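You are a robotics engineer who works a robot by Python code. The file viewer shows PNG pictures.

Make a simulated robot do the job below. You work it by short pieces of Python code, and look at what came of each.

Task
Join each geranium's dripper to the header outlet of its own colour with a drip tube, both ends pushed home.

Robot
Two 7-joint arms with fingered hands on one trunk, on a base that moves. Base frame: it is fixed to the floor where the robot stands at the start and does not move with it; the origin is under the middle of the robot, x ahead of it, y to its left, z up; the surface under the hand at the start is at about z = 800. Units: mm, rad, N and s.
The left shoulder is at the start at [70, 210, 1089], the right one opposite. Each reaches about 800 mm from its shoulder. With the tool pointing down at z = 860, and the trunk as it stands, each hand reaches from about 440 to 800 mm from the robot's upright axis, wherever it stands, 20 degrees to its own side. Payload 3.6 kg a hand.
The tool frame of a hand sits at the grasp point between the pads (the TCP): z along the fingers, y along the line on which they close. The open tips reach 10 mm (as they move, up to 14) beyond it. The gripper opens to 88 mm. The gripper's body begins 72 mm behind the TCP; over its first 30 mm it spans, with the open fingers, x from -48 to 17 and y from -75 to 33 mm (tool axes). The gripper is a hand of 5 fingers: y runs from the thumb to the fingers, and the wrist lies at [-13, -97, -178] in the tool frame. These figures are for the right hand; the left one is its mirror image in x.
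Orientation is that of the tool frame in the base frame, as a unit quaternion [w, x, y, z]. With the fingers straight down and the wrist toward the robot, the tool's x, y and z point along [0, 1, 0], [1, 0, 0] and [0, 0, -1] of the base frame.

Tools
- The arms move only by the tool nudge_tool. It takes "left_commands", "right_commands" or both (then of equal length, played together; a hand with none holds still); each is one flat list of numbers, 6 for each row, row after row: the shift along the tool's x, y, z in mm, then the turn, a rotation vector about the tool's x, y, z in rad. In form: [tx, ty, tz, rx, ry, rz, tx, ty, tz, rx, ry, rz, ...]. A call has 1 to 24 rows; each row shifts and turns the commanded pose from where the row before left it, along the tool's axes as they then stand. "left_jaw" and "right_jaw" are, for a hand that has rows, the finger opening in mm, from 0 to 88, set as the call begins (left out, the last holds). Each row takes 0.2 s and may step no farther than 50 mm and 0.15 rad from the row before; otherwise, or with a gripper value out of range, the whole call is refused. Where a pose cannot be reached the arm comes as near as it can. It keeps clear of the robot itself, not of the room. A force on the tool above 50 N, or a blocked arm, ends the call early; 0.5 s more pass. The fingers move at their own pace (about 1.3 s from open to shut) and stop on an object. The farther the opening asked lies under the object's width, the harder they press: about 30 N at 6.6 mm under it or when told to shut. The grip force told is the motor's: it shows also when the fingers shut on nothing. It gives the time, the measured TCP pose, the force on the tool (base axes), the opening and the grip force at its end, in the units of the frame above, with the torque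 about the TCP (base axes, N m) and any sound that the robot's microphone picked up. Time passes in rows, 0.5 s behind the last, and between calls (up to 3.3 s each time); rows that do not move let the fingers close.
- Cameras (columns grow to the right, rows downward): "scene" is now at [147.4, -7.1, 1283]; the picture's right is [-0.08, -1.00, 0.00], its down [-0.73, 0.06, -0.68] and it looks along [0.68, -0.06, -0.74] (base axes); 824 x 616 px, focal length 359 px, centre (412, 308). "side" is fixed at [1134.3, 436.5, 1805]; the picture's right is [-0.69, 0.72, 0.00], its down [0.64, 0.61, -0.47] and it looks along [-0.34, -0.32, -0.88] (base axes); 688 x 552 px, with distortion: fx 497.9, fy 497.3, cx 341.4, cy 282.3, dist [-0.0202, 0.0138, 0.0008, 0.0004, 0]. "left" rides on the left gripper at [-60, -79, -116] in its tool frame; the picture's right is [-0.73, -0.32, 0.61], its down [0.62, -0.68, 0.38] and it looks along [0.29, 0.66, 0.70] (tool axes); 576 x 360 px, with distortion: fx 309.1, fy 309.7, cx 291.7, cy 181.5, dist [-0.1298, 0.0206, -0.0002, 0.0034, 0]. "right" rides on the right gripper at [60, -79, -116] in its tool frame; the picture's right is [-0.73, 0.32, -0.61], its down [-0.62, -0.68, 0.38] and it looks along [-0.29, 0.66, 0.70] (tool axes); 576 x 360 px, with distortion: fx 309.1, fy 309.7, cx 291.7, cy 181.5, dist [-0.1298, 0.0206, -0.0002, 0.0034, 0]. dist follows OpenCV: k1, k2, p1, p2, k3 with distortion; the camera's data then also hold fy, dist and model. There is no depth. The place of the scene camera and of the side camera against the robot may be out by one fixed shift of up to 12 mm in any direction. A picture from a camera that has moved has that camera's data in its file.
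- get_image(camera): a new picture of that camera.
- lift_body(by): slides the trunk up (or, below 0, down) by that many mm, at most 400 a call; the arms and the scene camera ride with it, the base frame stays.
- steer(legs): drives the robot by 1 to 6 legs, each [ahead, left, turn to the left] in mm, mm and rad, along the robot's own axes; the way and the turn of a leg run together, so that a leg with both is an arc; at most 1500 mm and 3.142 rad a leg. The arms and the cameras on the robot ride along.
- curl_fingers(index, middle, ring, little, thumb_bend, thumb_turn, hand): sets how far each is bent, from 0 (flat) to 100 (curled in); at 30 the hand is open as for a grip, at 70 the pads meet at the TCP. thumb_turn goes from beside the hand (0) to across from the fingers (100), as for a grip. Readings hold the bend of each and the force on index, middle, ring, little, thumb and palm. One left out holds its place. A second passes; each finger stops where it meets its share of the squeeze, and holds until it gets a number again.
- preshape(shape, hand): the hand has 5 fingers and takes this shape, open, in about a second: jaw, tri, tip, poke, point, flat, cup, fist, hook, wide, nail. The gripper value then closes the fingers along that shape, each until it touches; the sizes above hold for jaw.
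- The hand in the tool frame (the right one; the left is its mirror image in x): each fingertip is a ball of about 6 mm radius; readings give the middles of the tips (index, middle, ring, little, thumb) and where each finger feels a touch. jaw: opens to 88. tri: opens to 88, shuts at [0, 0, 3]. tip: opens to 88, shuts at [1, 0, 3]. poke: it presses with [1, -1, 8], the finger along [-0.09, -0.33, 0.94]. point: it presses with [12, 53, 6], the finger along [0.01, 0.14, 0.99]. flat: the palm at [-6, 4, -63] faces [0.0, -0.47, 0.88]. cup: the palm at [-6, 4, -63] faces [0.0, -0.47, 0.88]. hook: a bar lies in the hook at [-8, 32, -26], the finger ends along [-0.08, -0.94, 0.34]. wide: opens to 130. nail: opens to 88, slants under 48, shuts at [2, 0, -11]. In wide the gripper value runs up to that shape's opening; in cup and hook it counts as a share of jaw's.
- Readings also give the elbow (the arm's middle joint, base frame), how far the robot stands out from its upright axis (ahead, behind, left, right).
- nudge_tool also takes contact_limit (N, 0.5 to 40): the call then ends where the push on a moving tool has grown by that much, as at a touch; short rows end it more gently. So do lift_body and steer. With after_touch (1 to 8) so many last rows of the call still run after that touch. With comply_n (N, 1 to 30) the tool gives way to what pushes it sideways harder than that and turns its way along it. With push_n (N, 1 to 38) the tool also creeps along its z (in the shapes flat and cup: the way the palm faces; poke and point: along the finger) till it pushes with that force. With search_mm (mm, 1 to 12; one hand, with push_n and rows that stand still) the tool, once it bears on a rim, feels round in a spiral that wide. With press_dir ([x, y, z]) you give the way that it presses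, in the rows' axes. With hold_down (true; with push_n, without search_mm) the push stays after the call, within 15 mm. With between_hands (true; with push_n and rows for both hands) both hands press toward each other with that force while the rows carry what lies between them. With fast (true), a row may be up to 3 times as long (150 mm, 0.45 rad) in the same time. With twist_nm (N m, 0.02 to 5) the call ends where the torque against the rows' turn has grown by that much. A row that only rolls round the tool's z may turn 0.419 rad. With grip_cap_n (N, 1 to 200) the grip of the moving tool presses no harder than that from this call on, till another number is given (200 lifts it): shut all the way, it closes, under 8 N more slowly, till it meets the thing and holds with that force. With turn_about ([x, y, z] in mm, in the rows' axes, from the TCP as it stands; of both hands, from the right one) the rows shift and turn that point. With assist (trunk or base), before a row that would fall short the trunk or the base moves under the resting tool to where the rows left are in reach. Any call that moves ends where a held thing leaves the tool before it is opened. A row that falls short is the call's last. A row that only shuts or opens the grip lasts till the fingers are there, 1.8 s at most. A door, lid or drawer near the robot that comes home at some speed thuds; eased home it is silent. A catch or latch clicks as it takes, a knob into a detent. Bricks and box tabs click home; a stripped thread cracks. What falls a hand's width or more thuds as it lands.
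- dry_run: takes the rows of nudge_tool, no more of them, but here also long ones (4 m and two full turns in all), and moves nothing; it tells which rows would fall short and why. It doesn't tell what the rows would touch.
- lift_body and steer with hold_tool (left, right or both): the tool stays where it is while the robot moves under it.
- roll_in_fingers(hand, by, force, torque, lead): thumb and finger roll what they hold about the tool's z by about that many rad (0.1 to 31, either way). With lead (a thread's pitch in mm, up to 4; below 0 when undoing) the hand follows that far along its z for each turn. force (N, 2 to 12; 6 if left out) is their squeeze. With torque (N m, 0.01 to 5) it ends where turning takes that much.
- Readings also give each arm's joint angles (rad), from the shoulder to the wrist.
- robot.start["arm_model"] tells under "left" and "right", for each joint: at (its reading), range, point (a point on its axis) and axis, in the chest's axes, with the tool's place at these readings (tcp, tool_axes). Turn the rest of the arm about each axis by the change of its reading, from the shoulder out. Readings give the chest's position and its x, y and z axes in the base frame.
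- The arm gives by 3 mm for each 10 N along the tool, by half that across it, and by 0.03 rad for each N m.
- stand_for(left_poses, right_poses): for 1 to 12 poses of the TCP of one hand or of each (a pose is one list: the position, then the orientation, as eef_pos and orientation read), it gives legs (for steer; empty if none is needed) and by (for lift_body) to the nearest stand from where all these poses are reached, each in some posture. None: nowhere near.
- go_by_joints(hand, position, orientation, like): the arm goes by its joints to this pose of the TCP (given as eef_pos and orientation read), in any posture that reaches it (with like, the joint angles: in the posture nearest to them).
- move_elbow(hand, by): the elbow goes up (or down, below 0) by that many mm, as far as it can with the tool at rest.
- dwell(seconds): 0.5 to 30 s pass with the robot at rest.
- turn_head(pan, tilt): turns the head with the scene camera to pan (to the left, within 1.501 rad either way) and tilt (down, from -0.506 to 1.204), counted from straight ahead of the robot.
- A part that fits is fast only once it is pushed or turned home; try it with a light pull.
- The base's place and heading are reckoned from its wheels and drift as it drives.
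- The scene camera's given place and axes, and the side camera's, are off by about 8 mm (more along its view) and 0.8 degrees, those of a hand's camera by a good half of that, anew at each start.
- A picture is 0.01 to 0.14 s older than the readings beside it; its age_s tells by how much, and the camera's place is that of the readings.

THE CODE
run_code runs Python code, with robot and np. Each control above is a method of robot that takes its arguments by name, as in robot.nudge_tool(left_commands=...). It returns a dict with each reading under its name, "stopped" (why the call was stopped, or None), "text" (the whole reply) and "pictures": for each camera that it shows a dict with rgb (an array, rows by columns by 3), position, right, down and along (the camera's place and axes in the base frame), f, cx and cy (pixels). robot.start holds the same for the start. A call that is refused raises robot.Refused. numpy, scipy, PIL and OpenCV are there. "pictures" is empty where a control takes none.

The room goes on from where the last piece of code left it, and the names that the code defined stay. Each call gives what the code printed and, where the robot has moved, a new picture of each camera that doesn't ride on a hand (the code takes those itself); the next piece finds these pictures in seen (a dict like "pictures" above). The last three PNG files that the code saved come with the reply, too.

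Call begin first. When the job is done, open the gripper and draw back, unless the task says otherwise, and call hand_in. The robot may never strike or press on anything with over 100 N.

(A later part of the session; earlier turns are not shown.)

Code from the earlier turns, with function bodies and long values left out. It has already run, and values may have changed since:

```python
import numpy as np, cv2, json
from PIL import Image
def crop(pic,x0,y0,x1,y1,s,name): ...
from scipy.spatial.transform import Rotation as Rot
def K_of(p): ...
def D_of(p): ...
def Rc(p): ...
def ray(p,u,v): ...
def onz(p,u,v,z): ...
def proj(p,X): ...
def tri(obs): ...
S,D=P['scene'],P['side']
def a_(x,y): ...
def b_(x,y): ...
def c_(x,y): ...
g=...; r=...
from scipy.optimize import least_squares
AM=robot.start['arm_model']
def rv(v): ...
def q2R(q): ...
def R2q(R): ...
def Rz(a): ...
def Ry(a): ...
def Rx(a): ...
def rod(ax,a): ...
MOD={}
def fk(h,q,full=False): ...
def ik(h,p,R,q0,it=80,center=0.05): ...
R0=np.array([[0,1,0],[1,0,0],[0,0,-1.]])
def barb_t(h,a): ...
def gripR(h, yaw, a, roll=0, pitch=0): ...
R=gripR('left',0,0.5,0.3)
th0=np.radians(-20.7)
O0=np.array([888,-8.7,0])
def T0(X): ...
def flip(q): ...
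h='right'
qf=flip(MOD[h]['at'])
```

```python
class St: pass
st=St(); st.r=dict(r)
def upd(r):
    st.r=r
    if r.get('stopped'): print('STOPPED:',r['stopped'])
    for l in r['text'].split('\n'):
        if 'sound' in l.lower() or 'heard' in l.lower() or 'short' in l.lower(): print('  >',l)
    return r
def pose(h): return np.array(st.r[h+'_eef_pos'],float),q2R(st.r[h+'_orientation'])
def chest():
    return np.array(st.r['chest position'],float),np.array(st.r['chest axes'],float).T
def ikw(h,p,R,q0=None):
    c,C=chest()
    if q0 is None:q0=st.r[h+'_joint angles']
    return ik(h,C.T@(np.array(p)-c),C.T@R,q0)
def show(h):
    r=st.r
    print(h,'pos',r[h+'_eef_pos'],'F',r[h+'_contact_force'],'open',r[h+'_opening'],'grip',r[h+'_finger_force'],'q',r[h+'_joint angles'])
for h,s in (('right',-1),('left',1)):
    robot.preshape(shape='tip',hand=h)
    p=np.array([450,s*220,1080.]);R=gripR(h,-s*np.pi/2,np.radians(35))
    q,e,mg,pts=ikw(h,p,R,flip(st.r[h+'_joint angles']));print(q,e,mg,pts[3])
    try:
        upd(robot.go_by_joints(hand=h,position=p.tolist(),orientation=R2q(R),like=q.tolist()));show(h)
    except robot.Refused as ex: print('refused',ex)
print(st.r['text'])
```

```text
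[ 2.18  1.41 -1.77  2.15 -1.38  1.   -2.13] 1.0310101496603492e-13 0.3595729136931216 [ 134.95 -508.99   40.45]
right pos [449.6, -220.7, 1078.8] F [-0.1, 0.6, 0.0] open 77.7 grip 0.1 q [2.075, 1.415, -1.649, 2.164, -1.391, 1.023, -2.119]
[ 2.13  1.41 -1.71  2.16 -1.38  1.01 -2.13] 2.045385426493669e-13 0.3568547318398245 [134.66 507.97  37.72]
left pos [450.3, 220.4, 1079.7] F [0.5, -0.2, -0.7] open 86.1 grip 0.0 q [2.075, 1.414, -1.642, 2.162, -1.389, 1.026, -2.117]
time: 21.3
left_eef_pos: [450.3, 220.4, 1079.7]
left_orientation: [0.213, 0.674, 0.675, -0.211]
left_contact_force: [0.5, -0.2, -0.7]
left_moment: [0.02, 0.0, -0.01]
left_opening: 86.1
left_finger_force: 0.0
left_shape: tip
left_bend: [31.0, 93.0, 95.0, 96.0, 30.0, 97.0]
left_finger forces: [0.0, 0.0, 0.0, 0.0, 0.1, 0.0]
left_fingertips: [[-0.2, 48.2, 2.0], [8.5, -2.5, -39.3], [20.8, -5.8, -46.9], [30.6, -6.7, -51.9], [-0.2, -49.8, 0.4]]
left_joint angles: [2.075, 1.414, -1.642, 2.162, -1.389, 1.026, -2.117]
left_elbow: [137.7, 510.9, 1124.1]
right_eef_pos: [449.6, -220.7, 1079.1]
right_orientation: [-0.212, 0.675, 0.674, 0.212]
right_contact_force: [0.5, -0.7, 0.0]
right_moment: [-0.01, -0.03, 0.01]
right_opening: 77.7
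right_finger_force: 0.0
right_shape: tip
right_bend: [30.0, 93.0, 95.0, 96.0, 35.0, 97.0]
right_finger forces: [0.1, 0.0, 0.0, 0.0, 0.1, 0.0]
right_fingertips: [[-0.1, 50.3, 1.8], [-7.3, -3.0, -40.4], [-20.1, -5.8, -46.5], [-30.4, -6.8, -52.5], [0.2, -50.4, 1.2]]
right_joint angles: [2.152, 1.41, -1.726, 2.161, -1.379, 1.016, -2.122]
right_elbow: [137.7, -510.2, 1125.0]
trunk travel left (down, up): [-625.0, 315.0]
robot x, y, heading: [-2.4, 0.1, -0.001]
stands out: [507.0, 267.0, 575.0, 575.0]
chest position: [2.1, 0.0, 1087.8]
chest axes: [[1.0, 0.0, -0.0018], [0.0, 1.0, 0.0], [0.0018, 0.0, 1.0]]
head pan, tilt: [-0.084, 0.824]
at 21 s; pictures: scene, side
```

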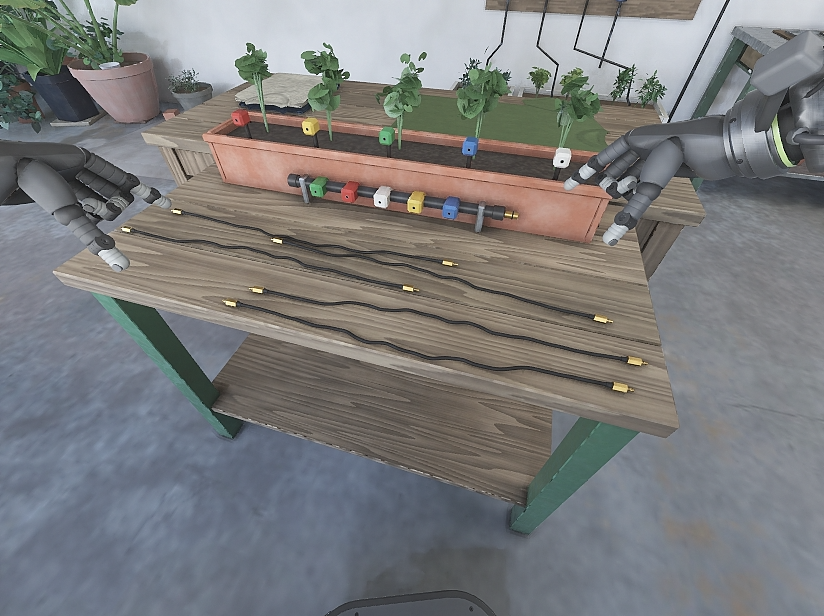

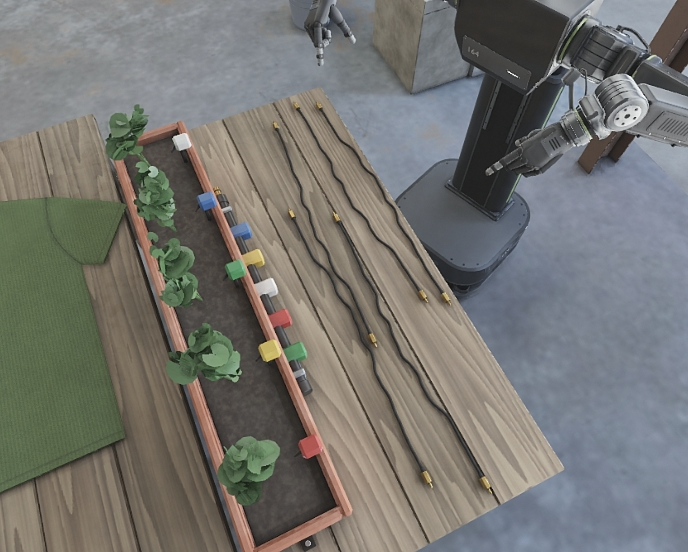

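```python
upd(robot.steer(legs=[[0,0,float(th0+0.001)],[0,280,0],[155,0,0]]))
upd(robot.turn_head(pan=0,tilt=0.75))
print(st.r['text'])
def cam(c):
    return robot.get_image(camera=c)['pictures'][c]
def up(im,s): return cv2.resize(im,None,fx=s,fy=s,interpolation=cv2.INTER_CUBIC)
L_,R_=cam('left'),cam('right')
Image.fromarray(np.vstack([up(L_['rgb'],1.6),up(R_['rgb'],1.6)])).save('a.png')
```

```text
time: 29.2
left_eef_pos: [744.9, 252.8, 1079.8]
left_orientation: [0.17, 0.784, 0.543, -0.247]
left_contact_force: [0.2, -0.1, -0.5]
left_moment: [0.0, -0.03, -0.01]
left_opening: 86.1
left_finger_force: 0.0
left_shape: tip
left_bend: [31.0, 93.0, 95.0, 96.0, 30.0, 97.0]
left_finger forces: [0.0, 0.1, 0.0, 0.0, 0.0, 0.0]
left_fingertips: [[-0.2, 48.2, 2.0], [8.5, -2.5, -39.3], [20.8, -5.8, -46.9], [30.6, -6.7, -51.9], [-0.2, -49.8, 0.4]]
left_joint angles: [2.075, 1.412, -1.642, 2.162, -1.389, 1.026, -2.119]
left_elbow: [553.5, 631.6, 1125.8]
right_eef_pos: [590.6, -159.9, 1079.9]
right_orientation: [-0.171, 0.785, 0.542, 0.247]
right_contact_force: [-0.4, 0.8, -0.2]
right_moment: [-0.02, 0.02, 0.01]
right_opening: 77.7
right_finger_force: 0.0
right_shape: tip
right_bend: [30.0, 93.0, 95.0, 96.0, 35.0, 97.0]
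right_finger forces: [0.0, 0.0, 0.0, 0.1, 0.1, 0.0]
right_fingertips: [[-0.1, 50.3, 1.8], [-7.3, -3.0, -40.4], [-20.1, -5.8, -46.5], [-30.4, -6.8, -52.5], [0.2, -50.4, 1.2]]
right_joint angles: [2.152, 1.41, -1.726, 2.161, -1.379, 1.016, -2.122]
right_elbow: [195.6, -319.7, 1126.4]
trunk travel left (down, up): [-623.0, 317.0]
robot x, y, heading: [241.1, 207.8, -0.362]
stands out: [508.0, 267.0, 575.0, 575.0]
chest position: [249.2, 204.5, 1087.6]
chest axes: [[0.9363, -0.3512, -0.0018], [0.3512, 0.9363, 0.0], [0.0017, -0.0006, 1.0]]
head pan, tilt: [0.0, 0.752]
at 30 s; pictures: scene, side, a.png
```

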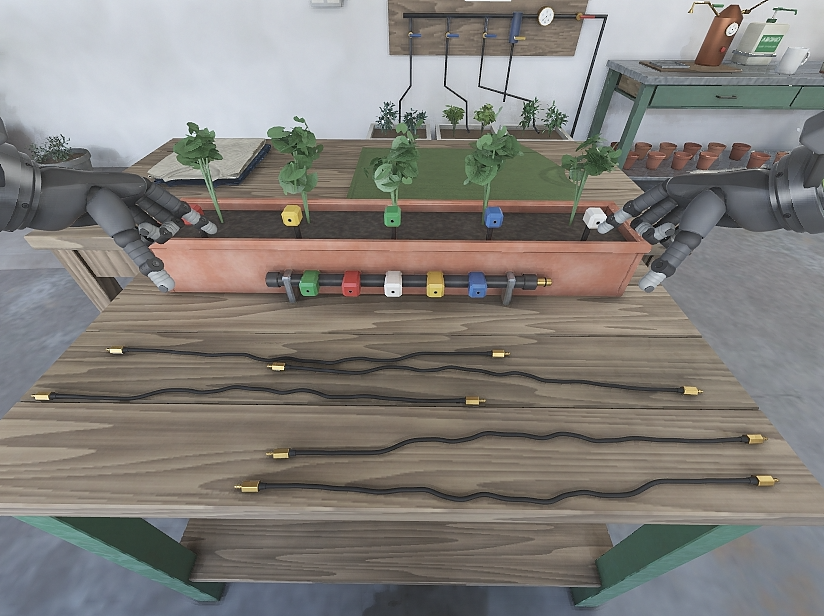

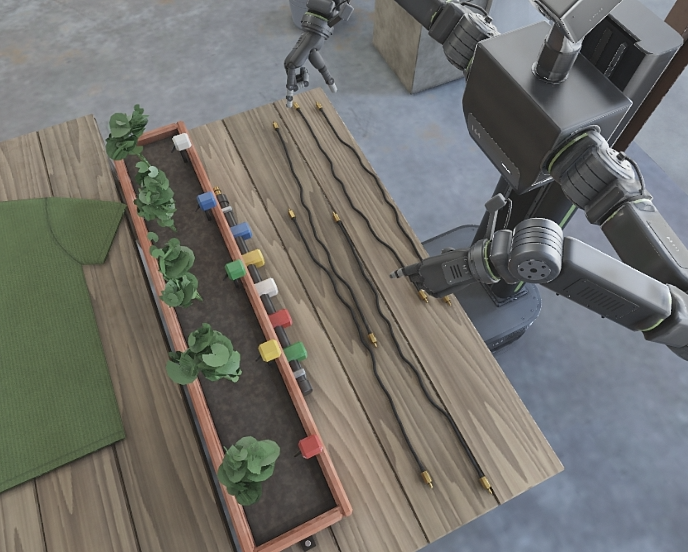

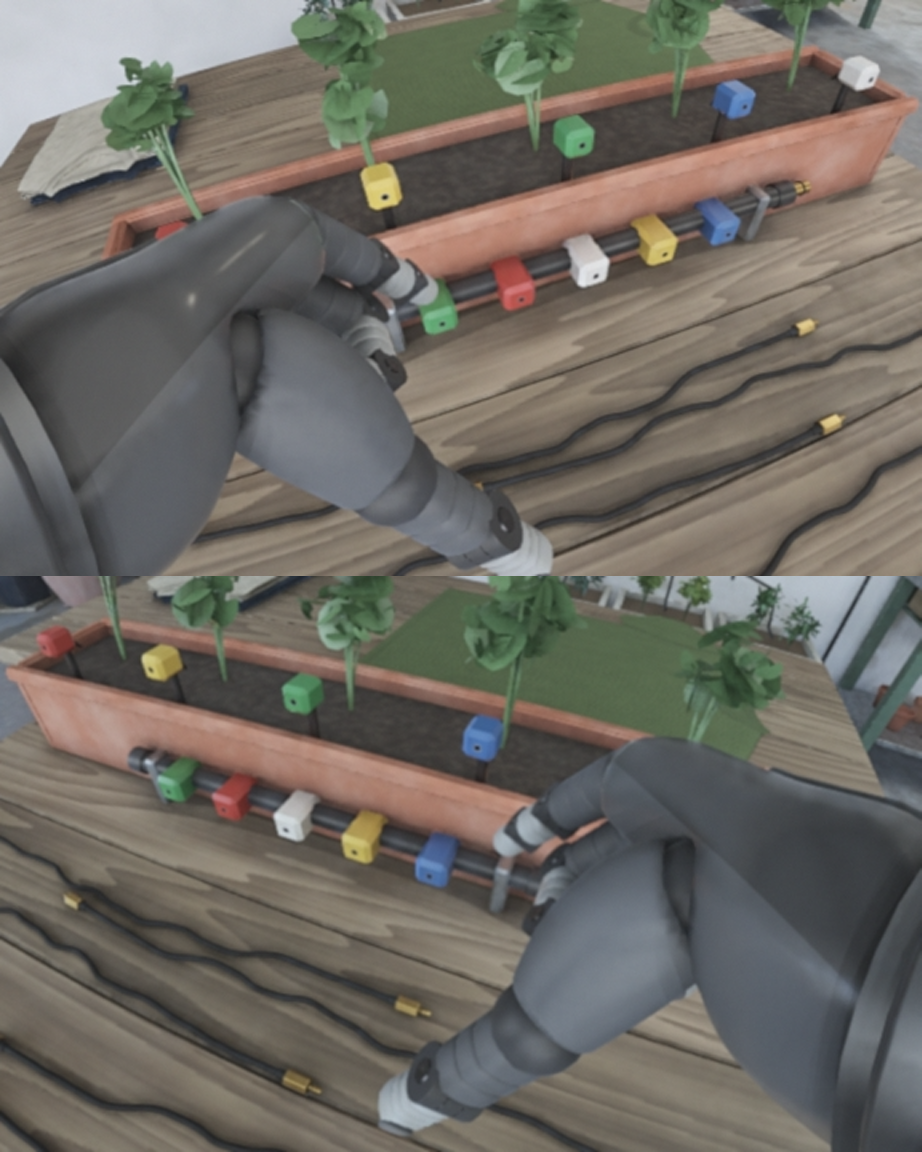

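```python
st.th=th0; st.O=O0.copy()
def toT(p): return Rz(-st.th)@(np.array(p,float)-st.O)
def frT(p): return Rz(st.th)@np.array(p,float)+st.O
def poseT(h):
    p,R=pose(h);return toT(p),Rz(-st.th)@R
def FT(h,key='_contact_force'): return Rz(-st.th)@np.array(st.r[h+key])
def ikT(h,p,R,q0=None): return ikw(h,frT(p),Rz(st.th)@R,q0)
def rows_between(p0,R0_,p1,R1,step=30,rot=0.1,nmin=1):
    w=Rot.from_matrix(R0_.T@R1).as_rotvec();d=np.array(p1,float)-p0
    n=int(max(nmin,np.ceil(np.linalg.norm(d)/step),np.ceil(np.linalg.norm(w)/rot)))
    rows=[];R=R0_.copy()
    for i in range(n):
        rows.append(np.r_[R.T@d/n,w/n]);R=R@rv(w/n)
    return rows
def path_rows(h,way,step=30,rot=0.1):
    p,R=poseT(h);rows=[]
    for (p1,R1) in way:
        p1=p if p1 is None else np.array(p1,float);R1=R if R1 is None else R1
        rows+=rows_between(p,R,p1,R1,step,rot);p,R=p1,R1
    return rows
def flat(rows): return [float(x) for r in rows for x in r]
def run_rows(h,rows,jaw=None,**kw):
    for i in range(0,len(rows),24):
        a={h+'_commands':flat(rows[i:i+24])}
        if jaw is not None:a[h+'_jaw']=float(jaw)
        r=upd(robot.nudge_tool(**a,**kw))
        if r['stopped']:return r
    return r
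def dry(h,way):
    p,R=poseT(h);rows=[]
    for (p1,R1) in way:
        p1=p if p1 is None else np.array(p1,float);R1=R if R1 is None else R1
        rows+=rows_between(p,R,p1,R1,1e9,1e9);p,R=p1,R1
    return robot.dry_run(**{h+'_commands':flat(rows)})
def go(h,p=None,R=None,step=30,rot=0.1,jaw=None,quiet=False,**kw):
    p0,R0_=poseT(h);p=p0 if p is None else np.array(p,float);R=R0_ if R is None else R
    r=run_rows(h,path_rows(h,[(p,R)],step,rot),jaw,**kw)
    p1,R1=poseT(h);e=p1-p;er=np.linalg.norm(Rot.from_matrix(R1@R.T).as_rotvec())
    if not quiet or np.linalg.norm(e)>3 or er>0.03: print(h,'at',p1,'err',e,'%.3f'%er,'F',FT(h),'open',r[h+'_opening'],'grip',r[h+'_finger_force'])
    return r
rad=np.radians
def G(h,yaw,a=35,roll=0,pitch=0): return gripR(h,rad(yaw),rad(a),rad(roll),rad(pitch))
print(poseT('left')[0],poseT('right')[0],toT([*st.r['robot x, y, heading'][:2],0]))
d=dry('left',[([-150,120,960],G('left',-45,35,10)),([-120,80,900],G('left',0,35,25)),([-35,80,855],None)])
print(d)
```

```text
[-226.3   194.04 1079.8 ] [-224.76 -246.56 1079.9 ] [-681.67  -26.14    0.  ]
{'stopped': None, 'text': 'every row is in reach\nleft fingertips at the last pose, as now bent (base frame): [[900.0, 119.0, 834.0], [860.0, 97.0, 881.0], [845.0, 100.0, 882.0], [835.0, 102.0, 881.0], [869.0, 36.0, 876.0]]', 'every row is in reach': '', 'left fingertips at the last pose, as now bent (base frame)': [[900.0, 119.0, 834.0], [860.0, 97.0, 881.0], [845.0, 100.0, 882.0], [835.0, 102.0, 881.0], [869.0, 36.0, 876.0]], 'pictures': {}}
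at 32 s; pictures: scene, side
```

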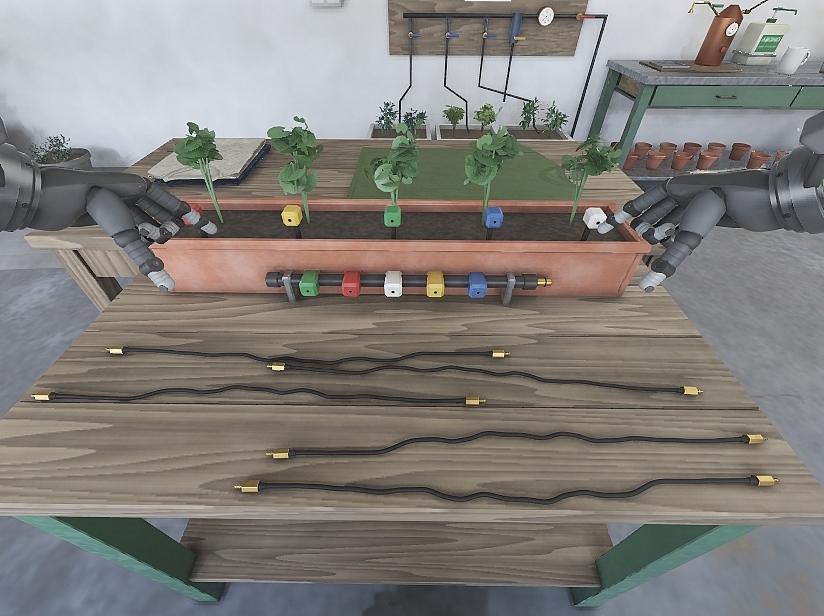

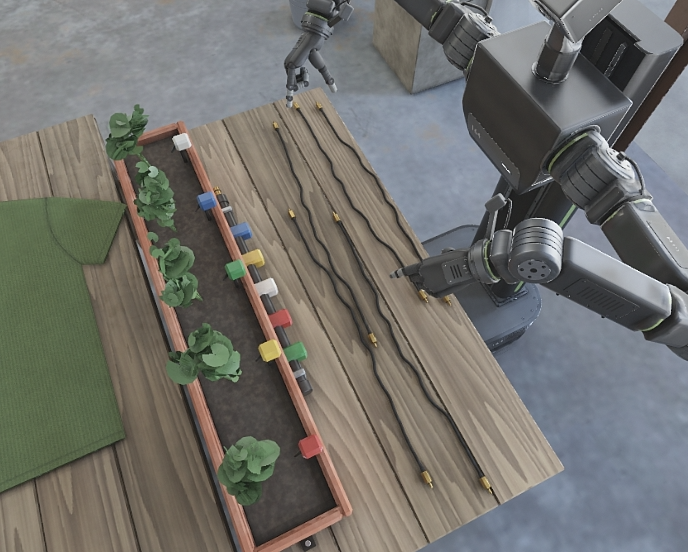

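```python
st.cal={c:np.zeros(6) for c in('left','right','scene','side')}
def rawT(c,g=None):
    g=dict(cam(c) if g is None else g);Rr=Rz(-st.th)
    g['name']=c;g['p_raw']=toT(g['position']);g['R_raw']=Rr@Rc(g)
    if c in('left','right'): g['tool']=poseT(c)
    return g
def applycal(g,x=None):
    x=st.cal[g['name']] if x is None else x
    g=dict(g);g['position']=g['p_raw']+g['R_raw']@x[:3];R=g['R_raw']@rv(x[3:])
    g['right'],g['down'],g['along']=R[:,0],R[:,1],R[:,2];return g
def camT(c): return applycal(rawT(c))
def save(ims,name='a.png',cols=2,s=1.0):
    ims=[up(i['rgb'] if isinstance(i,dict) else i,s) for i in ims]
    H=max(i.shape[0] for i in ims);W=max(i.shape[1] for i in ims);n=len(ims);rows=(n+cols-1)//cols
    out=np.zeros((rows*H,min(cols,n)*W,3),np.uint8)
    for k,i in enumerate(ims): out[(k//cols)*H:(k//cols)*H+i.shape[0],(k%cols)*W:(k%cols)*W+i.shape[1]]=i
    Image.fromarray(out).save(name)
views=[camT('left'),camT('right'),camT('scene')]
h='left'
for p,R in [([-150,120,960],G(h,-45,35,10)),([-110,80,900],G(h,0,35,25)),([-90,0,870],G(h,0,35,25)),([-110,120,880],G(h,-20,50,0)),([-70,180,975],G(h,0,35,25)),([-90,50,1000],G(h,-30,20,20)),([-130,60,900],G(h,-90,35,0)),([-130,260,900],G(h,-70,45,0))]:
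    r=go(h,p,R,jaw=20)
    if r['stopped']:break
    views.append(camT(h));print(r[h+'_joint angles'],r['chest position'])
save(views[3:7],'a.png',s=1.3);save(views[7:],'b.png',s=1.3)
```

```text
left at [-150.95  117.42  959.7 ] err [-0.95 -2.58 -0.3 ] 0.006 F [-0.4   0.49 -0.5 ] open 19.5 grip 0.0
[1.876, 0.916, -1.838, 2.189, -2.161, 1.274, -0.7] [248.8, 204.1, 1089.8]
left at [-109.28   82.39  900.7 ] err [0.72 2.39 0.7 ] 0.008 F [-0.56  0.64  0.6 ] open 19.5 grip 0.1
[2.023, 0.428, -2.189, 1.859, -1.834, 1.248, 0.204] [248.0, 203.8, 1087.7]
left at [-89.52  -1.01 868.6 ] err [ 0.48 -1.01 -1.4 ] 0.005 F [ 0.38 -0.71  0.  ] open 19.5 grip 0.0
[1.89, 0.161, -2.147, 1.6, -1.803, 1.253, 0.25] [247.9, 203.5, 1087.9]
left at [-109.53  122.38  880.2 ] err [0.47 2.38 0.2 ] 0.003 F [-0.36  0.4   0.5 ] open 19.5 grip 0.1
[2.051, 0.335, -2.508, 2.066, -2.44, 1.347, 0.414] [248.8, 203.7, 1088.3]
left at [-69.81 179.94 978.3 ] err [ 0.19 -0.06  3.3 ] 0.005 F [-0.41 -0.05 -0.1 ] open 19.5 grip 0.1
[2.22, 0.623, -2.279, 1.761, -1.696, 1.182, -0.161] [249.1, 203.7, 1088.0]
left at [-89.75  47.97 998.  ] err [ 0.25 -2.03 -2.  ] 0.009 F [0.68 0.47 0.8 ] open 19.5 grip 0.0
[2.169, 0.384, -2.098, 1.574, -1.442, 1.246, -0.829] [248.7, 203.5, 1086.3]
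left at [-130.59   59.59  901.7 ] err [-0.59 -0.41  1.7 ] 0.005 F [-0.56 -0.21 -0.6 ] open 19.5 grip 0.0
[1.953, 0.81, -2.203, 1.962, -2.185, 0.438, -1.335] [249.4, 203.8, 1084.7]
left at [-131.93  259.73  898.3 ] err [-1.93 -0.27 -1.7 ] 0.010 F [ 0.11 -0.28 -0.2 ] open 19.5 grip 0.0
[1.873, 1.367, -2.149, 1.951, -2.028, 0.351, -1.627] [247.7, 204.4, 1089.4]
at 55 s; pictures: scene, side, a.png, b.png
```

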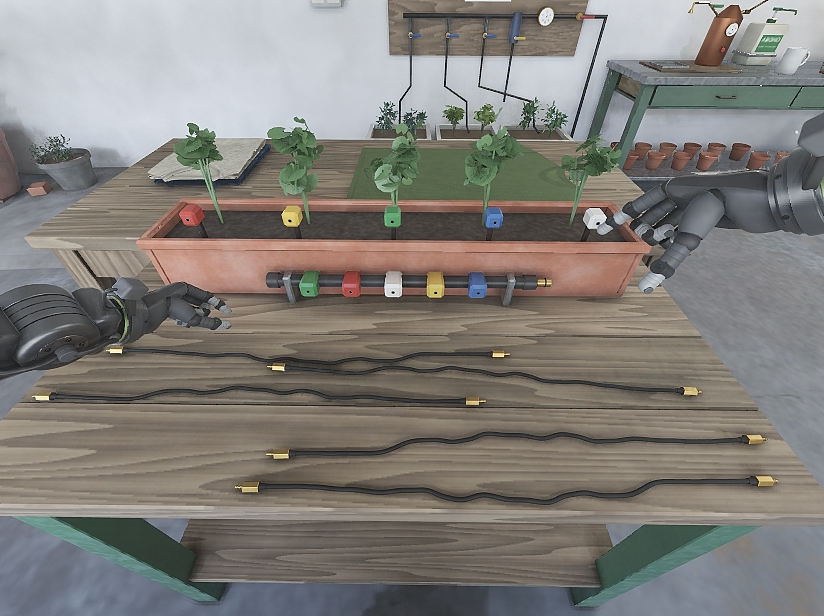

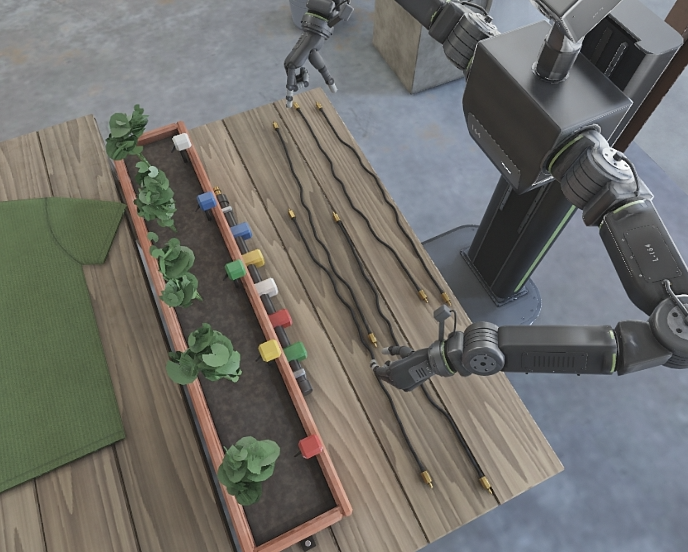

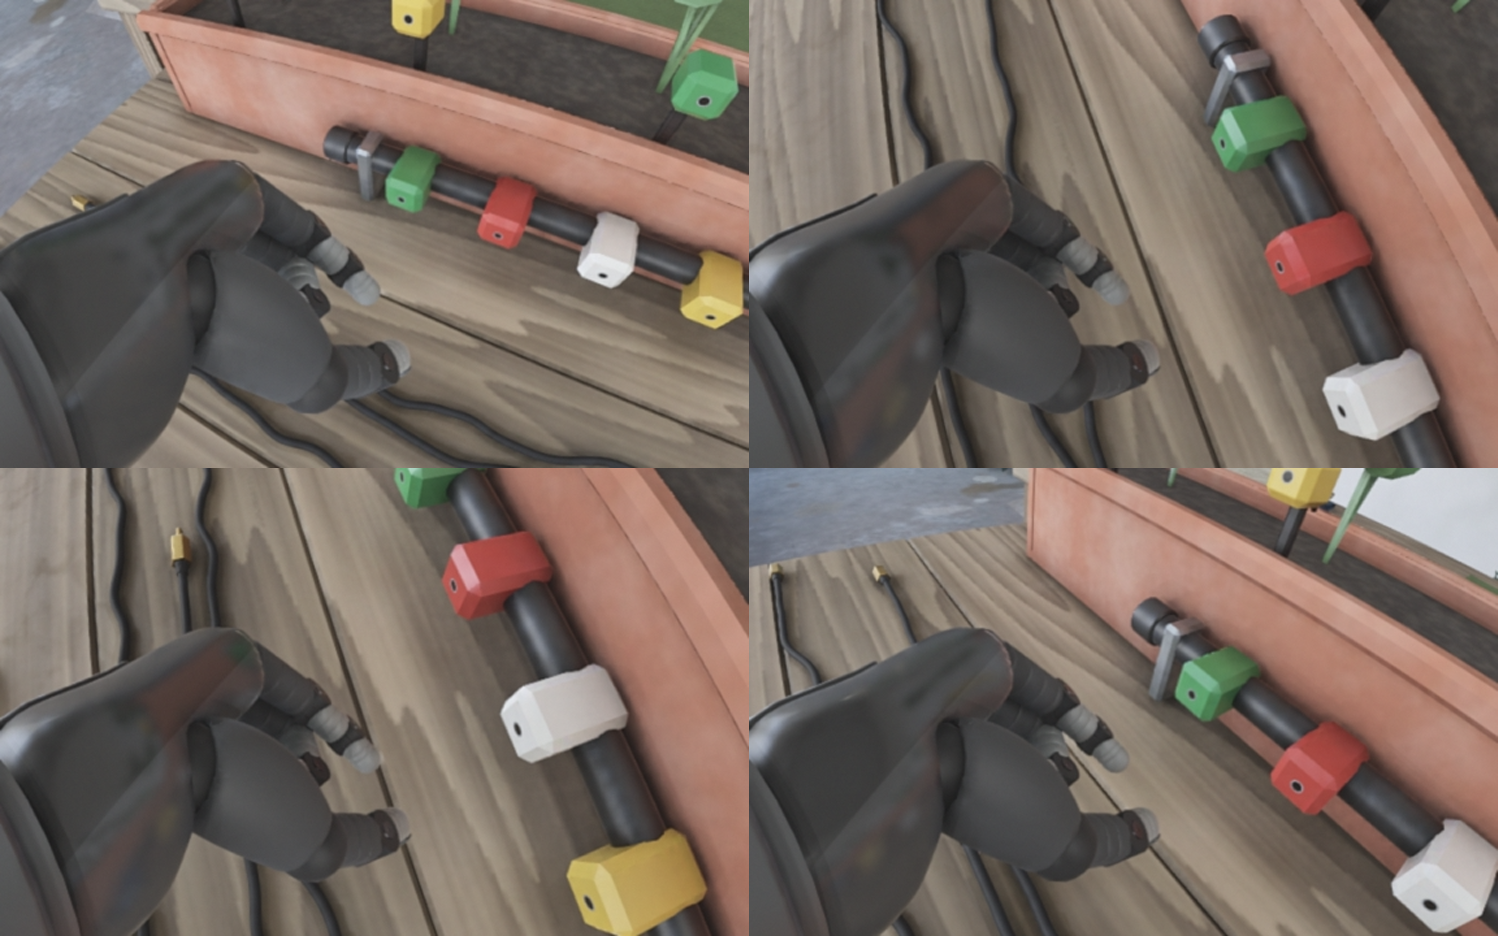

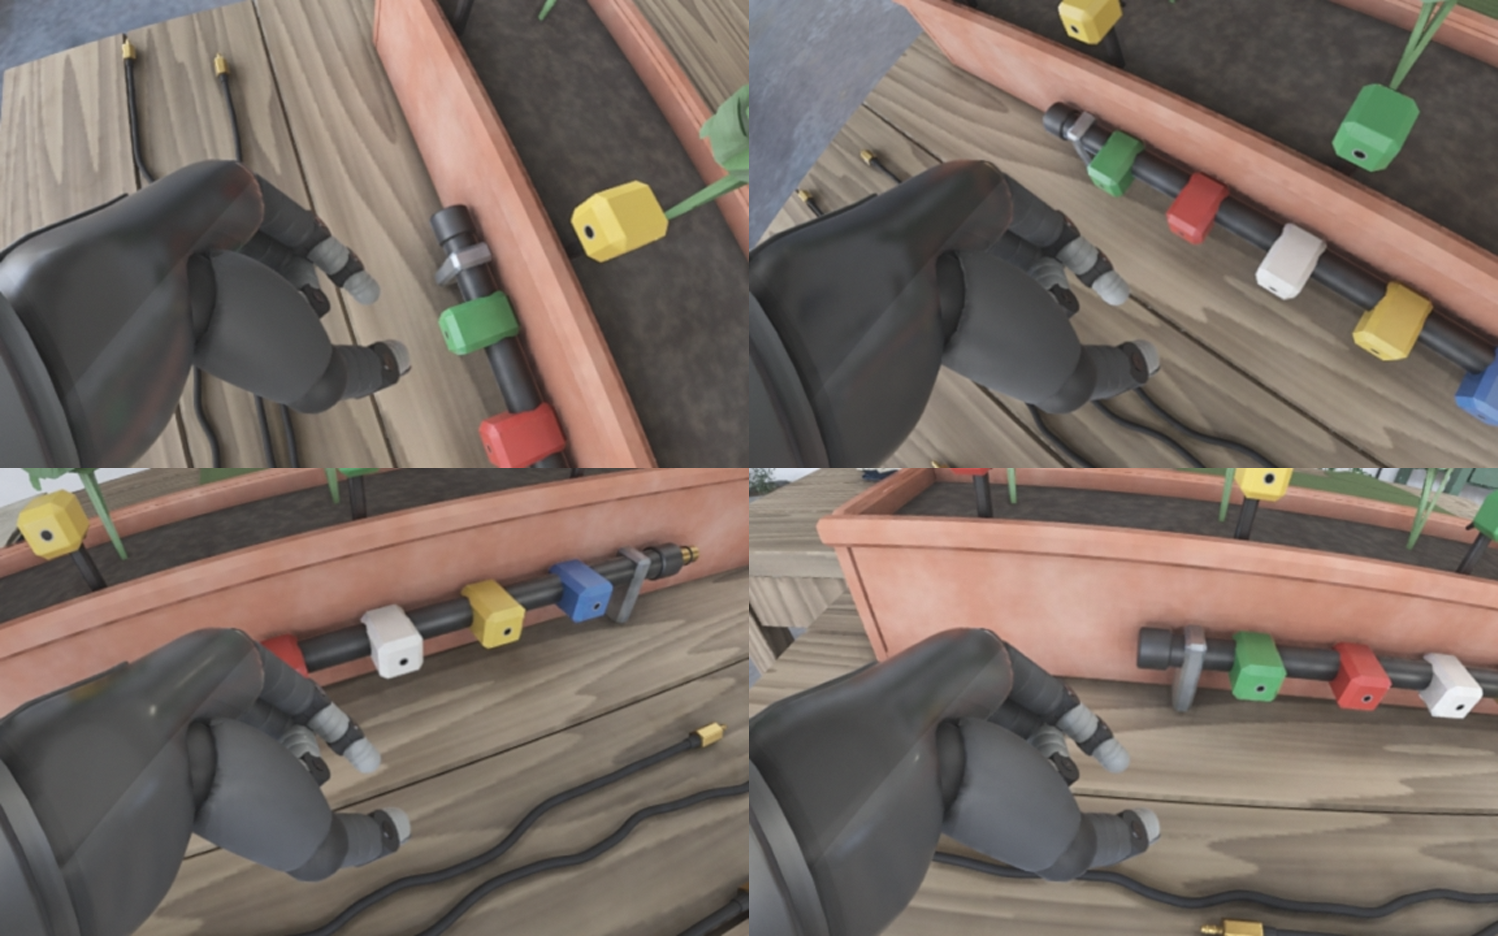

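```python
PARK={'left':([-230,260,1050],G('left',-90,35,0)),'right':([-230,-300,1050],G('right',90,35,0))}
go('left',*PARK['left'])
h='right';n0=len(views)
for p,R in [([-150,-140,960],G(h,45,35,10)),([-110,-100,900],G(h,0,35,25)),([-90,-20,870],G(h,0,35,25)),([-110,-140,880],G(h,20,50,0)),([-70,-180,975],G(h,0,35,25)),([-70,-330,975],G(h,0,45,25)),([-90,-70,1000],G(h,30,20,20)),([-130,-80,900],G(h,90,35,0)),([-130,-280,920],G(h,70,45,0))]:
    r=go(h,p,R,jaw=20)
    if r['stopped']:break
    views.append(camT(h))
go('right',*PARK['right'])
views.append(camT('scene'))
save(views[n0:n0+9],'a.png',cols=3,s=0.9)
```

```text
left at [-228.93  261.56 1049.5 ] err [ 1.07  1.56 -0.5 ] 0.003 F [-0.29 -0.64 -0.9 ] open 19.5 grip 0.0
right at [-149.64 -139.82  960.9 ] err [0.36 0.18 0.9 ] 0.009 F [ 0.46 -1.22 -0.2 ] open 19.0 grip 0.0
right at [-109.    -99.13  900.1 ] err [1.   0.87 0.1 ] 0.007 F [-0.51 -0.62  0.3 ] open 19.1 grip 0.1
right at [-91.31 -19.75 869.6 ] err [-1.31  0.25 -0.4 ] 0.003 F [ 0.46  0.49 -0.7 ] open 19.1 grip 0.0
right at [-110.05 -139.61  881.1 ] err [-0.05  0.39  1.1 ] 0.005 F [ 0.65 -1.15 -0.4 ] open 19.1 grip 0.1
right at [ -67.94 -182.6   973.5 ] err [ 2.06 -2.6  -1.5 ] 0.008 F [-0.32 -0.01 -0.3 ] open 19.1 grip 0.1
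right at [ -70.98 -329.03  976.4 ] err [-0.98  0.97  1.4 ] 0.008 F [-0.56 -1.07 -0.4 ] open 19.1 grip 0.1
right at [ -91.11  -73.77 1001.8 ] err [-1.11 -3.77  1.8 ] 0.004 F [-0.09 -0.04  0.9 ] open 19.1 grip 0.1
right at [-128.68  -76.74  897.1 ] err [ 1.32  3.26 -2.9 ] 0.007 F [-0.35  0.08 -0.9 ] open 19.1 grip 0.0
right at [-128.3  -280.88  920.1 ] err [ 1.7  -0.88  0.1 ] 0.010 F [0.22 0.83 0.  ] open 19.1 grip 0.0
right at [-231.09 -298.56 1049.1 ] err [-1.09  1.44 -0.9 ] 0.006 F [ 0.68  0.47 -0.5 ] open 19.1 grip 0.0
at 80 s; pictures: scene, side, a.png
```

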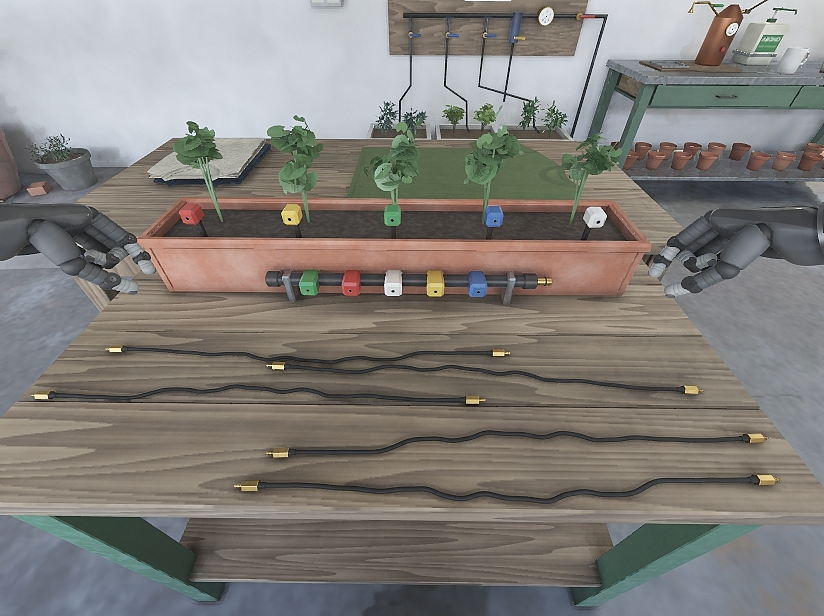

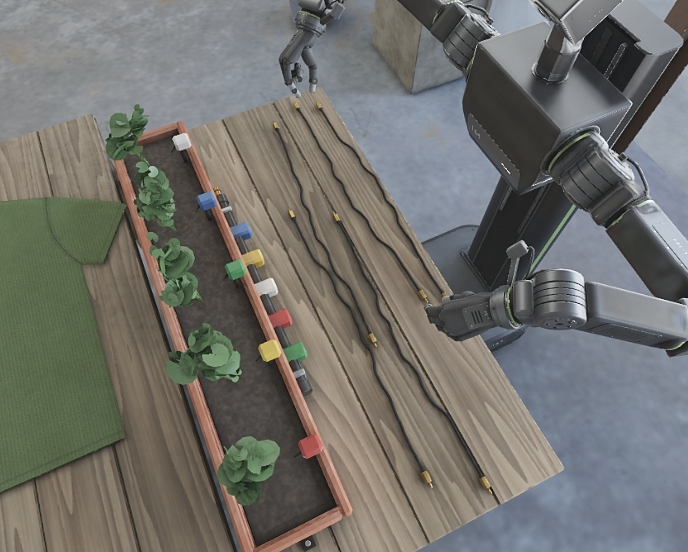

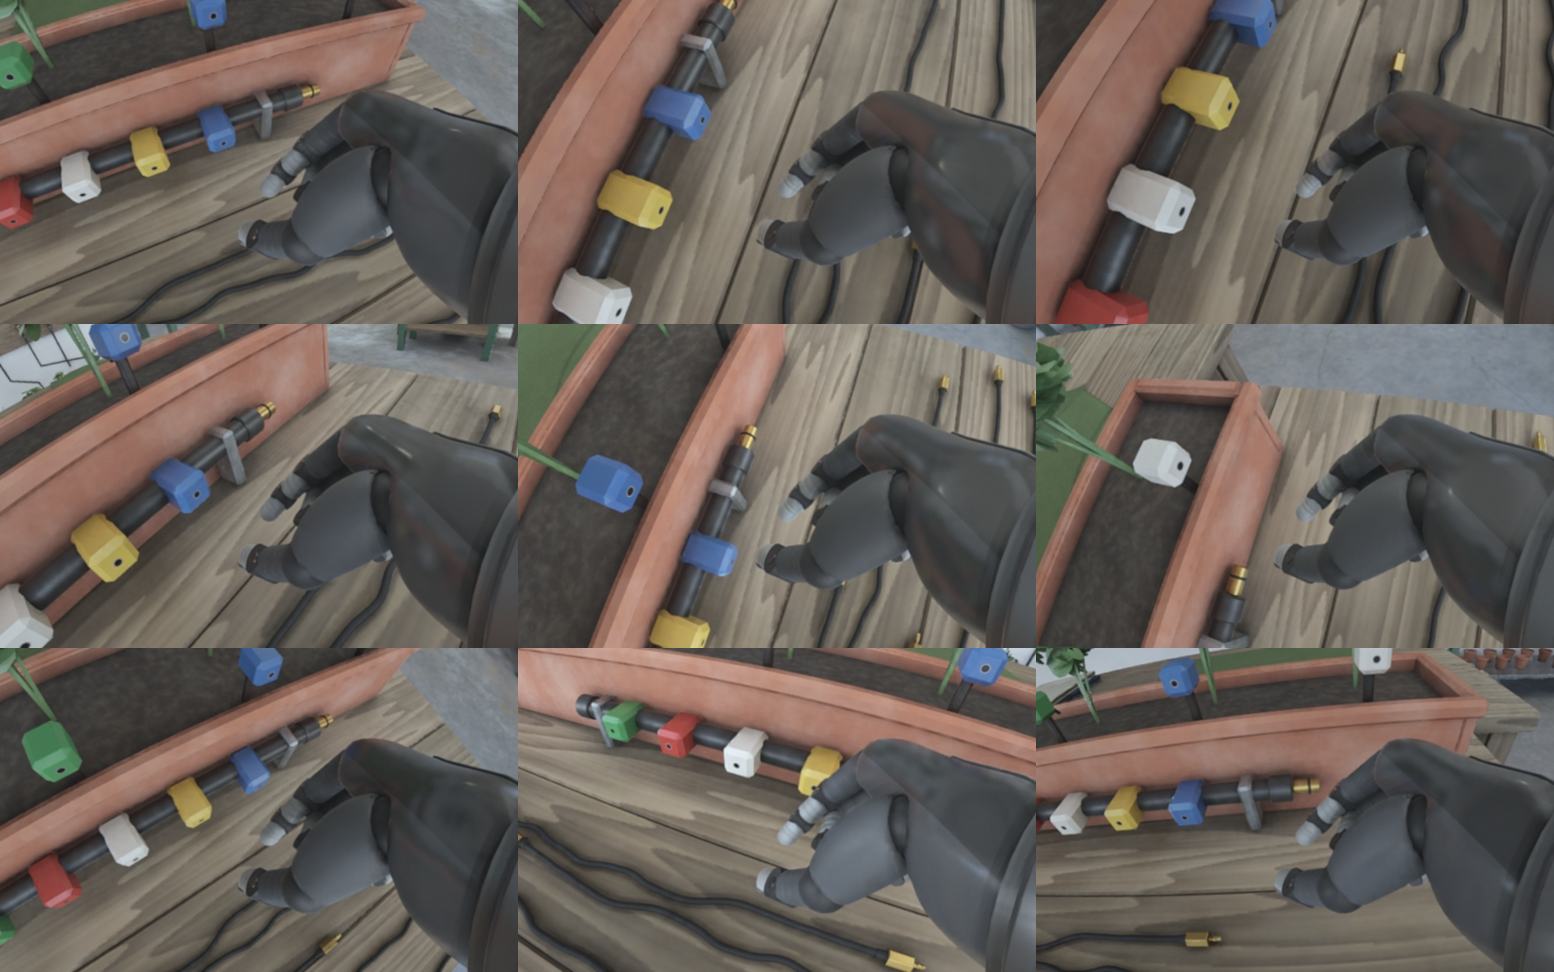

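```python
from scipy import ndimage as ndi
HOLE={'hg':[-14,160,850],'hr':[-14,80,850],'hw':[-14,0,850],'hy':[-14,-80,850],'hb':[-14,-160,850],
      'dr':[40,358,968],'dy':[40,180,968],'dg':[40,0,968],'db':[40,-178,968],'dw':[40,-358,968]}
HOLE={k:np.array(v,float) for k,v in HOLE.items()}
def colmask(im,c):
    im=im.astype(float);R_,G_,B_=im[...,0],im[...,1],im[...,2]
    if c=='g':return (G_>R_*1.25)&(G_>B_*1.1)&(G_>50)
    if c=='r':return (R_>G_*1.75)&(R_>B_*1.6)&(R_>80)
    if c=='b':return (B_>R_*1.35)&(B_>G_*1.12)&(B_>70)
    if c=='y':return (R_>B_*1.7)&(G_>B_*1.5)&(G_>100)&(G_>0.75*R_)
    if c=='w':return (im.min(-1)>125)&(im.max(-1)-im.min(-1)<28)
def findhole(g,k,win_mm=16,X=None):
    X=HOLE[k] if X is None else X
    d=(X-g['position'])@g['along']
    if d<50:return None
    c=(X-g['position'])@Rc(g)
    if np.hypot(c[0],c[1])/c[2]>1.4:return None
    u,v=proj(g,X);H,W=g['rgb'].shape[:2];sc=g['f']/d
    if not(3<u<W-3 and 3<v<H-3):return None
    gray=g['rgb'].astype(float).max(-1);s=max(0.7,1.3*sc)
    gl=np.log(gray+10);dog=ndi.gaussian_filter(gl,s*2.0)-ndi.gaussian_filter(gl,s*0.7)
    cm=ndi.gaussian_filter(colmask(g['rgb'],k[1]).astype(float),max(1.5,4*sc))
    yy,xx=np.mgrid[:H,:W];m=(np.hypot(xx-u,yy-v)<win_mm*sc)&(cm>0.45)
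    if not m.any():return None
    i=np.argmax(np.where(m,dog,-1));y0,x0=divmod(i,W)
    if dog[y0,x0]<0.08:return None
    rr=max(2,3.6*sc);cx,cy=x0,y0
    for _ in range(3):
        dist=np.hypot(xx-cx,yy-cy);mm=dist<rr;bg=np.median(gray[(dist>=rr)&(dist<rr+max(1.5,sc))])
        lo=gray[mm].min();w=np.clip((bg-0.25*(bg-lo))-gray,0,None)*mm
        if w.sum()==0:return None
        cx,cy=(w*xx).sum()/w.sum(),(w*yy).sum()/w.sum()
    if not(rr<cx<W-rr and rr<cy<H-rr):return None
    return np.array([cx,cy]),dog[y0,x0]
def patch(g,uv,half=14,s=6,marks=()):
    M=np.array([[s,0,half*s-uv[0]*s],[0,s,half*s-uv[1]*s]],float)
    im=cv2.warpAffine(g['rgb'],M,(2*half*s,2*half*s),flags=cv2.INTER_CUBIC)
    for m,col in marks:
        p=M@np.r_[m,1];cv2.drawMarker(im,(int(round(p[0])),int(round(p[1]))),col,cv2.MARKER_CROSS,7,1)
    return im
obs=[];pt=[]
for i,g in enumerate(views):
    for k in HOLE:
        f=findhole(g,k)
        if f is not None:
            obs.append((i,k,f[0]));im=patch(g,f[0],12,4,[(f[0],(255,0,255))]);cv2.putText(im,'%d %s'%(len(obs)-1,k),(2,12),0,0.4,(255,255,255),1);pt.append(im)
print(len(obs));save(pt,'a.png',cols=14)
```

```text
96
at 80 s; pictures: a.png
```

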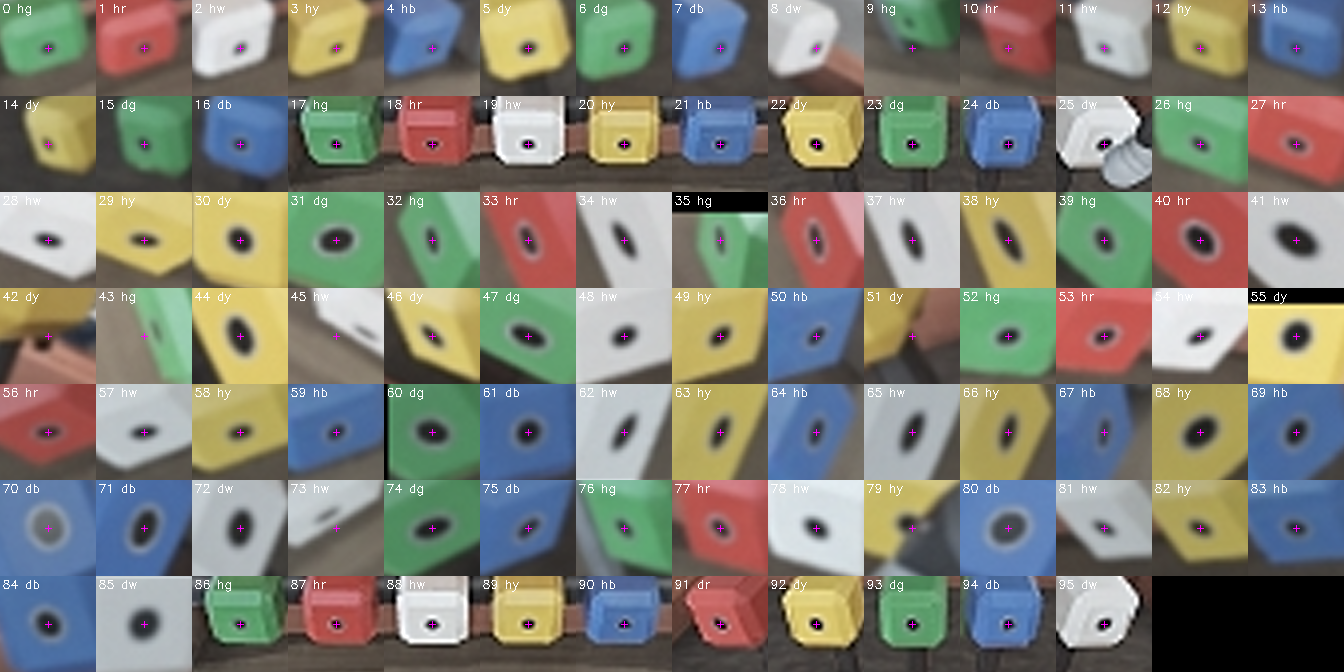

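```python
bad={9,42,43,45,51,73,79}
ob=[o for i,o in enumerate(obs) if i not in bad]
keys=list(HOLE);cams=['left','right','scene']
def bundle(ob,views,perview=0.5):
    nv=len(views)
    def unpack(x):
        return x[:30].reshape(10,3),dict(zip(cams,x[30:48].reshape(3,6))),x[48:].reshape(nv,6)
    def res(x):
        H,C,V=unpack(x);out=[];gs=[applycal(g,C[g['name']]+V[i]) for i,g in enumerate(views)]
        for i,g in enumerate(gs):
            oo=[o for o in ob if o[0]==i]
            if oo: out+=list((np.atleast_2d(proj(g,[H[keys.index(o[1])] for o in oo]))-np.array([o[2] for o in oo])).ravel()/0.25)
        for c in cams: out+=list(C[c][:3]/8)+list(C[c][3:]/0.015)
        out+=list((V[:,:3]/perview).ravel())+list((V[:,3:]/(0.003*perview)).ravel())
        return np.array(out)
    x0=np.r_[np.array([HOLE[k] for k in keys]).ravel(),np.array([st.cal[c] for c in cams]).ravel(),np.zeros(nv*6)]
    s=least_squares(res,x0,x_scale='jac',loss='soft_l1');return unpack(s.x),s
(Hh,C,V),s=bundle(ob,views)
print('rms px',np.sqrt(np.mean(s.fun[:2*len(ob)]**2))*0.25)
for k,x in zip(keys,Hh):print(k,x)
for c in cams:print(c,C[c][:3],np.degrees(C[c][3:]))
print(np.c_[V[:,:3],V[:,3:]*1000])
```

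```text
rms px 0.05856770649548553
hg [-14.25 164.52 850.23]
hr [-15.36  84.62 850.41]
hw [-16.48   4.66 850.69]
hy [-17.45 -75.18 850.64]
hb [ -18.35 -155.13  850.55]
dr [782.96 875.24 558.34]
dy [ 36.31 184.04 969.8 ]
dg [ 33.7    4.16 970.31]
db [  31.39 -175.67  970.61]
dw [  28.81 -355.37  970.87]
left [ 3.9  -3.71 -0.57] [-0.31  0.11  0.34]
right [-2.83  2.8  -2.49] [-0.29  0.15  0.5 ]
scene [ 1.79  6.41 -2.37] [ 0.31  0.43 -0.03]
[[ 0.29  0.05  0.07 -0.28  0.43  0.16]
 [-0.1   0.18  0.16 -0.77 -0.13 -0.17]
 [ 0.    0.01  0.02 -0.05  0.05  0.04]
 [ 0.2  -0.24  0.06  0.29  0.15 -0.13]
 [-0.03 -0.12  0.05  0.23 -0.09 -0.06]
 [ 0.04 -0.14 -0.01  0.65  0.09  0.39]
 [-0.53 -0.04  0.16 -0.04 -1.1  -0.21]
 [ 0.03 -0.07 -0.01  0.11  0.05 -0.06]
 [ 0.03  0.2  -0.1  -0.29  0.04  0.01]
 [-0.26  0.25 -0.15 -0.36 -0.17 -0.27]
 [ 0.11  0.12 -0.07 -0.33  0.44  0.23]
 [ 0.29  0.79  0.08 -0.94  1.03 -0.13]
 [-0.08  0.09 -0.16  0.04 -0.33 -0.51]
 [-0.32  0.07 -0.59 -0.13 -0.5   0.65]
 [-0.57 -0.67  0.06  1.57 -0.71 -0.08]
 [ 0.1   0.26  0.05 -0.36  0.2  -0.2 ]
 [ 0.12 -0.15  0.04  0.25  0.23  0.13]
 [-0.05 -0.36  0.56  0.27  0.03  0.06]
 [ 0.28  0.12  0.08 -0.21  0.47  0.35]
 [ 0.15 -0.28 -0.4   0.5  -0.17 -0.  ]
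 [ 0.01  0.01 -0.03  0.1   0.02 -0.04]]
at 80 s; pictures: none, as the robot has not moved
```

```python
for c in cams: st.cal[c]=C[c]
def reframe(dth,dO,gs=()):
    # new T frame: origin dO (old T), turned dth
    Onew=frT(dO);Rr=Rz(-dth)
    for g in gs:
        g['p_raw']=Rr@(g['p_raw']-dO);g['R_raw']=Rr@g['R_raw']
        if 'tool' in g:g['tool']=(Rr@(g['tool'][0]-dO),Rr@g['tool'][1])
    st.O=Onew;st.th+=dth
dth=rad(-0.78);dO=np.array([-16.4,4.7,0])
reframe(dth,dO,views)
for k,x in zip(keys,Hh): print(k,Rz(-dth)@(x-dO))
HOLE={'hg':[0,160,850.4],'hr':[0,80,850.4],'hw':[0,0,850.4],'hy':[0,-80,850.4],'hb':[0,-160,850.4],
      'dr':[50.2,360,970.3],'dy':[50.2,180,970.3],'dg':[50.2,0,970.3],'db':[50.2,-180,970.3],'dw':[50.2,-360,970.3]}
HOLE={k:np.array(v,float) for k,v in HOLE.items()}
def overlay(g,X,segs,half=50,s=5,col=(255,0,255)):
    uv=proj(g,X);M=np.array([[s,0,half*s-uv[0]*s],[0,s,half*s-uv[1]*s]],float)
    im=cv2.warpAffine(g['rgb'],M,(2*half*s,2*half*s),flags=cv2.INTER_CUBIC)
    for sg in segs:
        q=np.atleast_2d(proj(g,sg));q=(np.c_[q,np.ones(len(q))]@M.T*16).round().astype(np.int32)
        cv2.polylines(im,[q],False,col,1,cv2.LINE_AA,4)
    return im
def box(X,w=15,L=36):
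    c=[np.array([0,a,b])*w for a,b in[(1,1),(1,-1),(-1,-1),(-1,1),(1,1)]]
    return [X+np.array(c),X+np.array(c)+[L,0,0]]+[np.array([X+k,X+k+[L,0,0]]) for k in c[:4]]
ims=[]
for i,k in[(5,'hw'),(4,'hr'),(7,'dy'),(8,'dg'),(15,'db'),(16,'dw')]:
    g=applycal(views[i],st.cal[views[i]['name']]+V[i]);ims.append(overlay(g,HOLE[k]+[15,0,0],box(HOLE[k])))
save(ims,'a.png',cols=3)
g=applycal(views[-1])
for n,uv in [('AL',(116,349)),('AR',(499,353)),('BL',(277,367)),('BR',(690,390)),('CL',(42,397)),('CR',(474,400)),('DL',(279,453)),('DR',(755,438)),('EL',(249,486)),('ER',(765,480))]: print(n,onz(g,*uv,806))
go('left',[-125,-130,900],G('left',-90,35,0),jaw=36)
go('left',[-115,-170,850])
g=camT('left');save([g],'b.png',s=2.5)
```

```text
hg [ -0.02 159.83 850.23]
hr [ -0.04  79.93 850.41]
hw [ -0.08  -0.04 850.69]
hy [  0.04 -79.89 850.64]
hb [   0.23 -159.85  850.55]
dr [787.43 881.34 558.34]
dy [ 50.27 180.04 969.8 ]
dg [ 50.1    0.14 970.31]
db [  50.24 -179.7   970.61]
dw [  50.1  -359.42  970.87]
AL [-111.77  475.38  806.  ]
AR [-110.65 -188.37  806.  ]
BL [-146.45  185.76  806.  ]
BR [-181.95 -477.88  806.  ]
CL [-209.12  529.25  806.  ]
CR [-205.02 -134.23  806.  ]
DL [-292.07  141.22  806.  ]
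DR [-261.49 -525.44  806.  ]
EL [-335.45  167.19  806.  ]
ER [-319.51 -498.45  806.  ]
left at [-125.23 -131.05  900.  ] err [-0.23 -1.05  0.  ] 0.012 F [ 0.67 -0.6   0.6 ] open 36.0 grip 0.0
left at [-115.58 -168.95  848.3 ] err [-0.58  1.05 -1.7 ] 0.003 F [-0.22  0.56 -0.3 ] open 36.0 grip 0.0
at 85 s; pictures: scene, side, a.png, b.png
```

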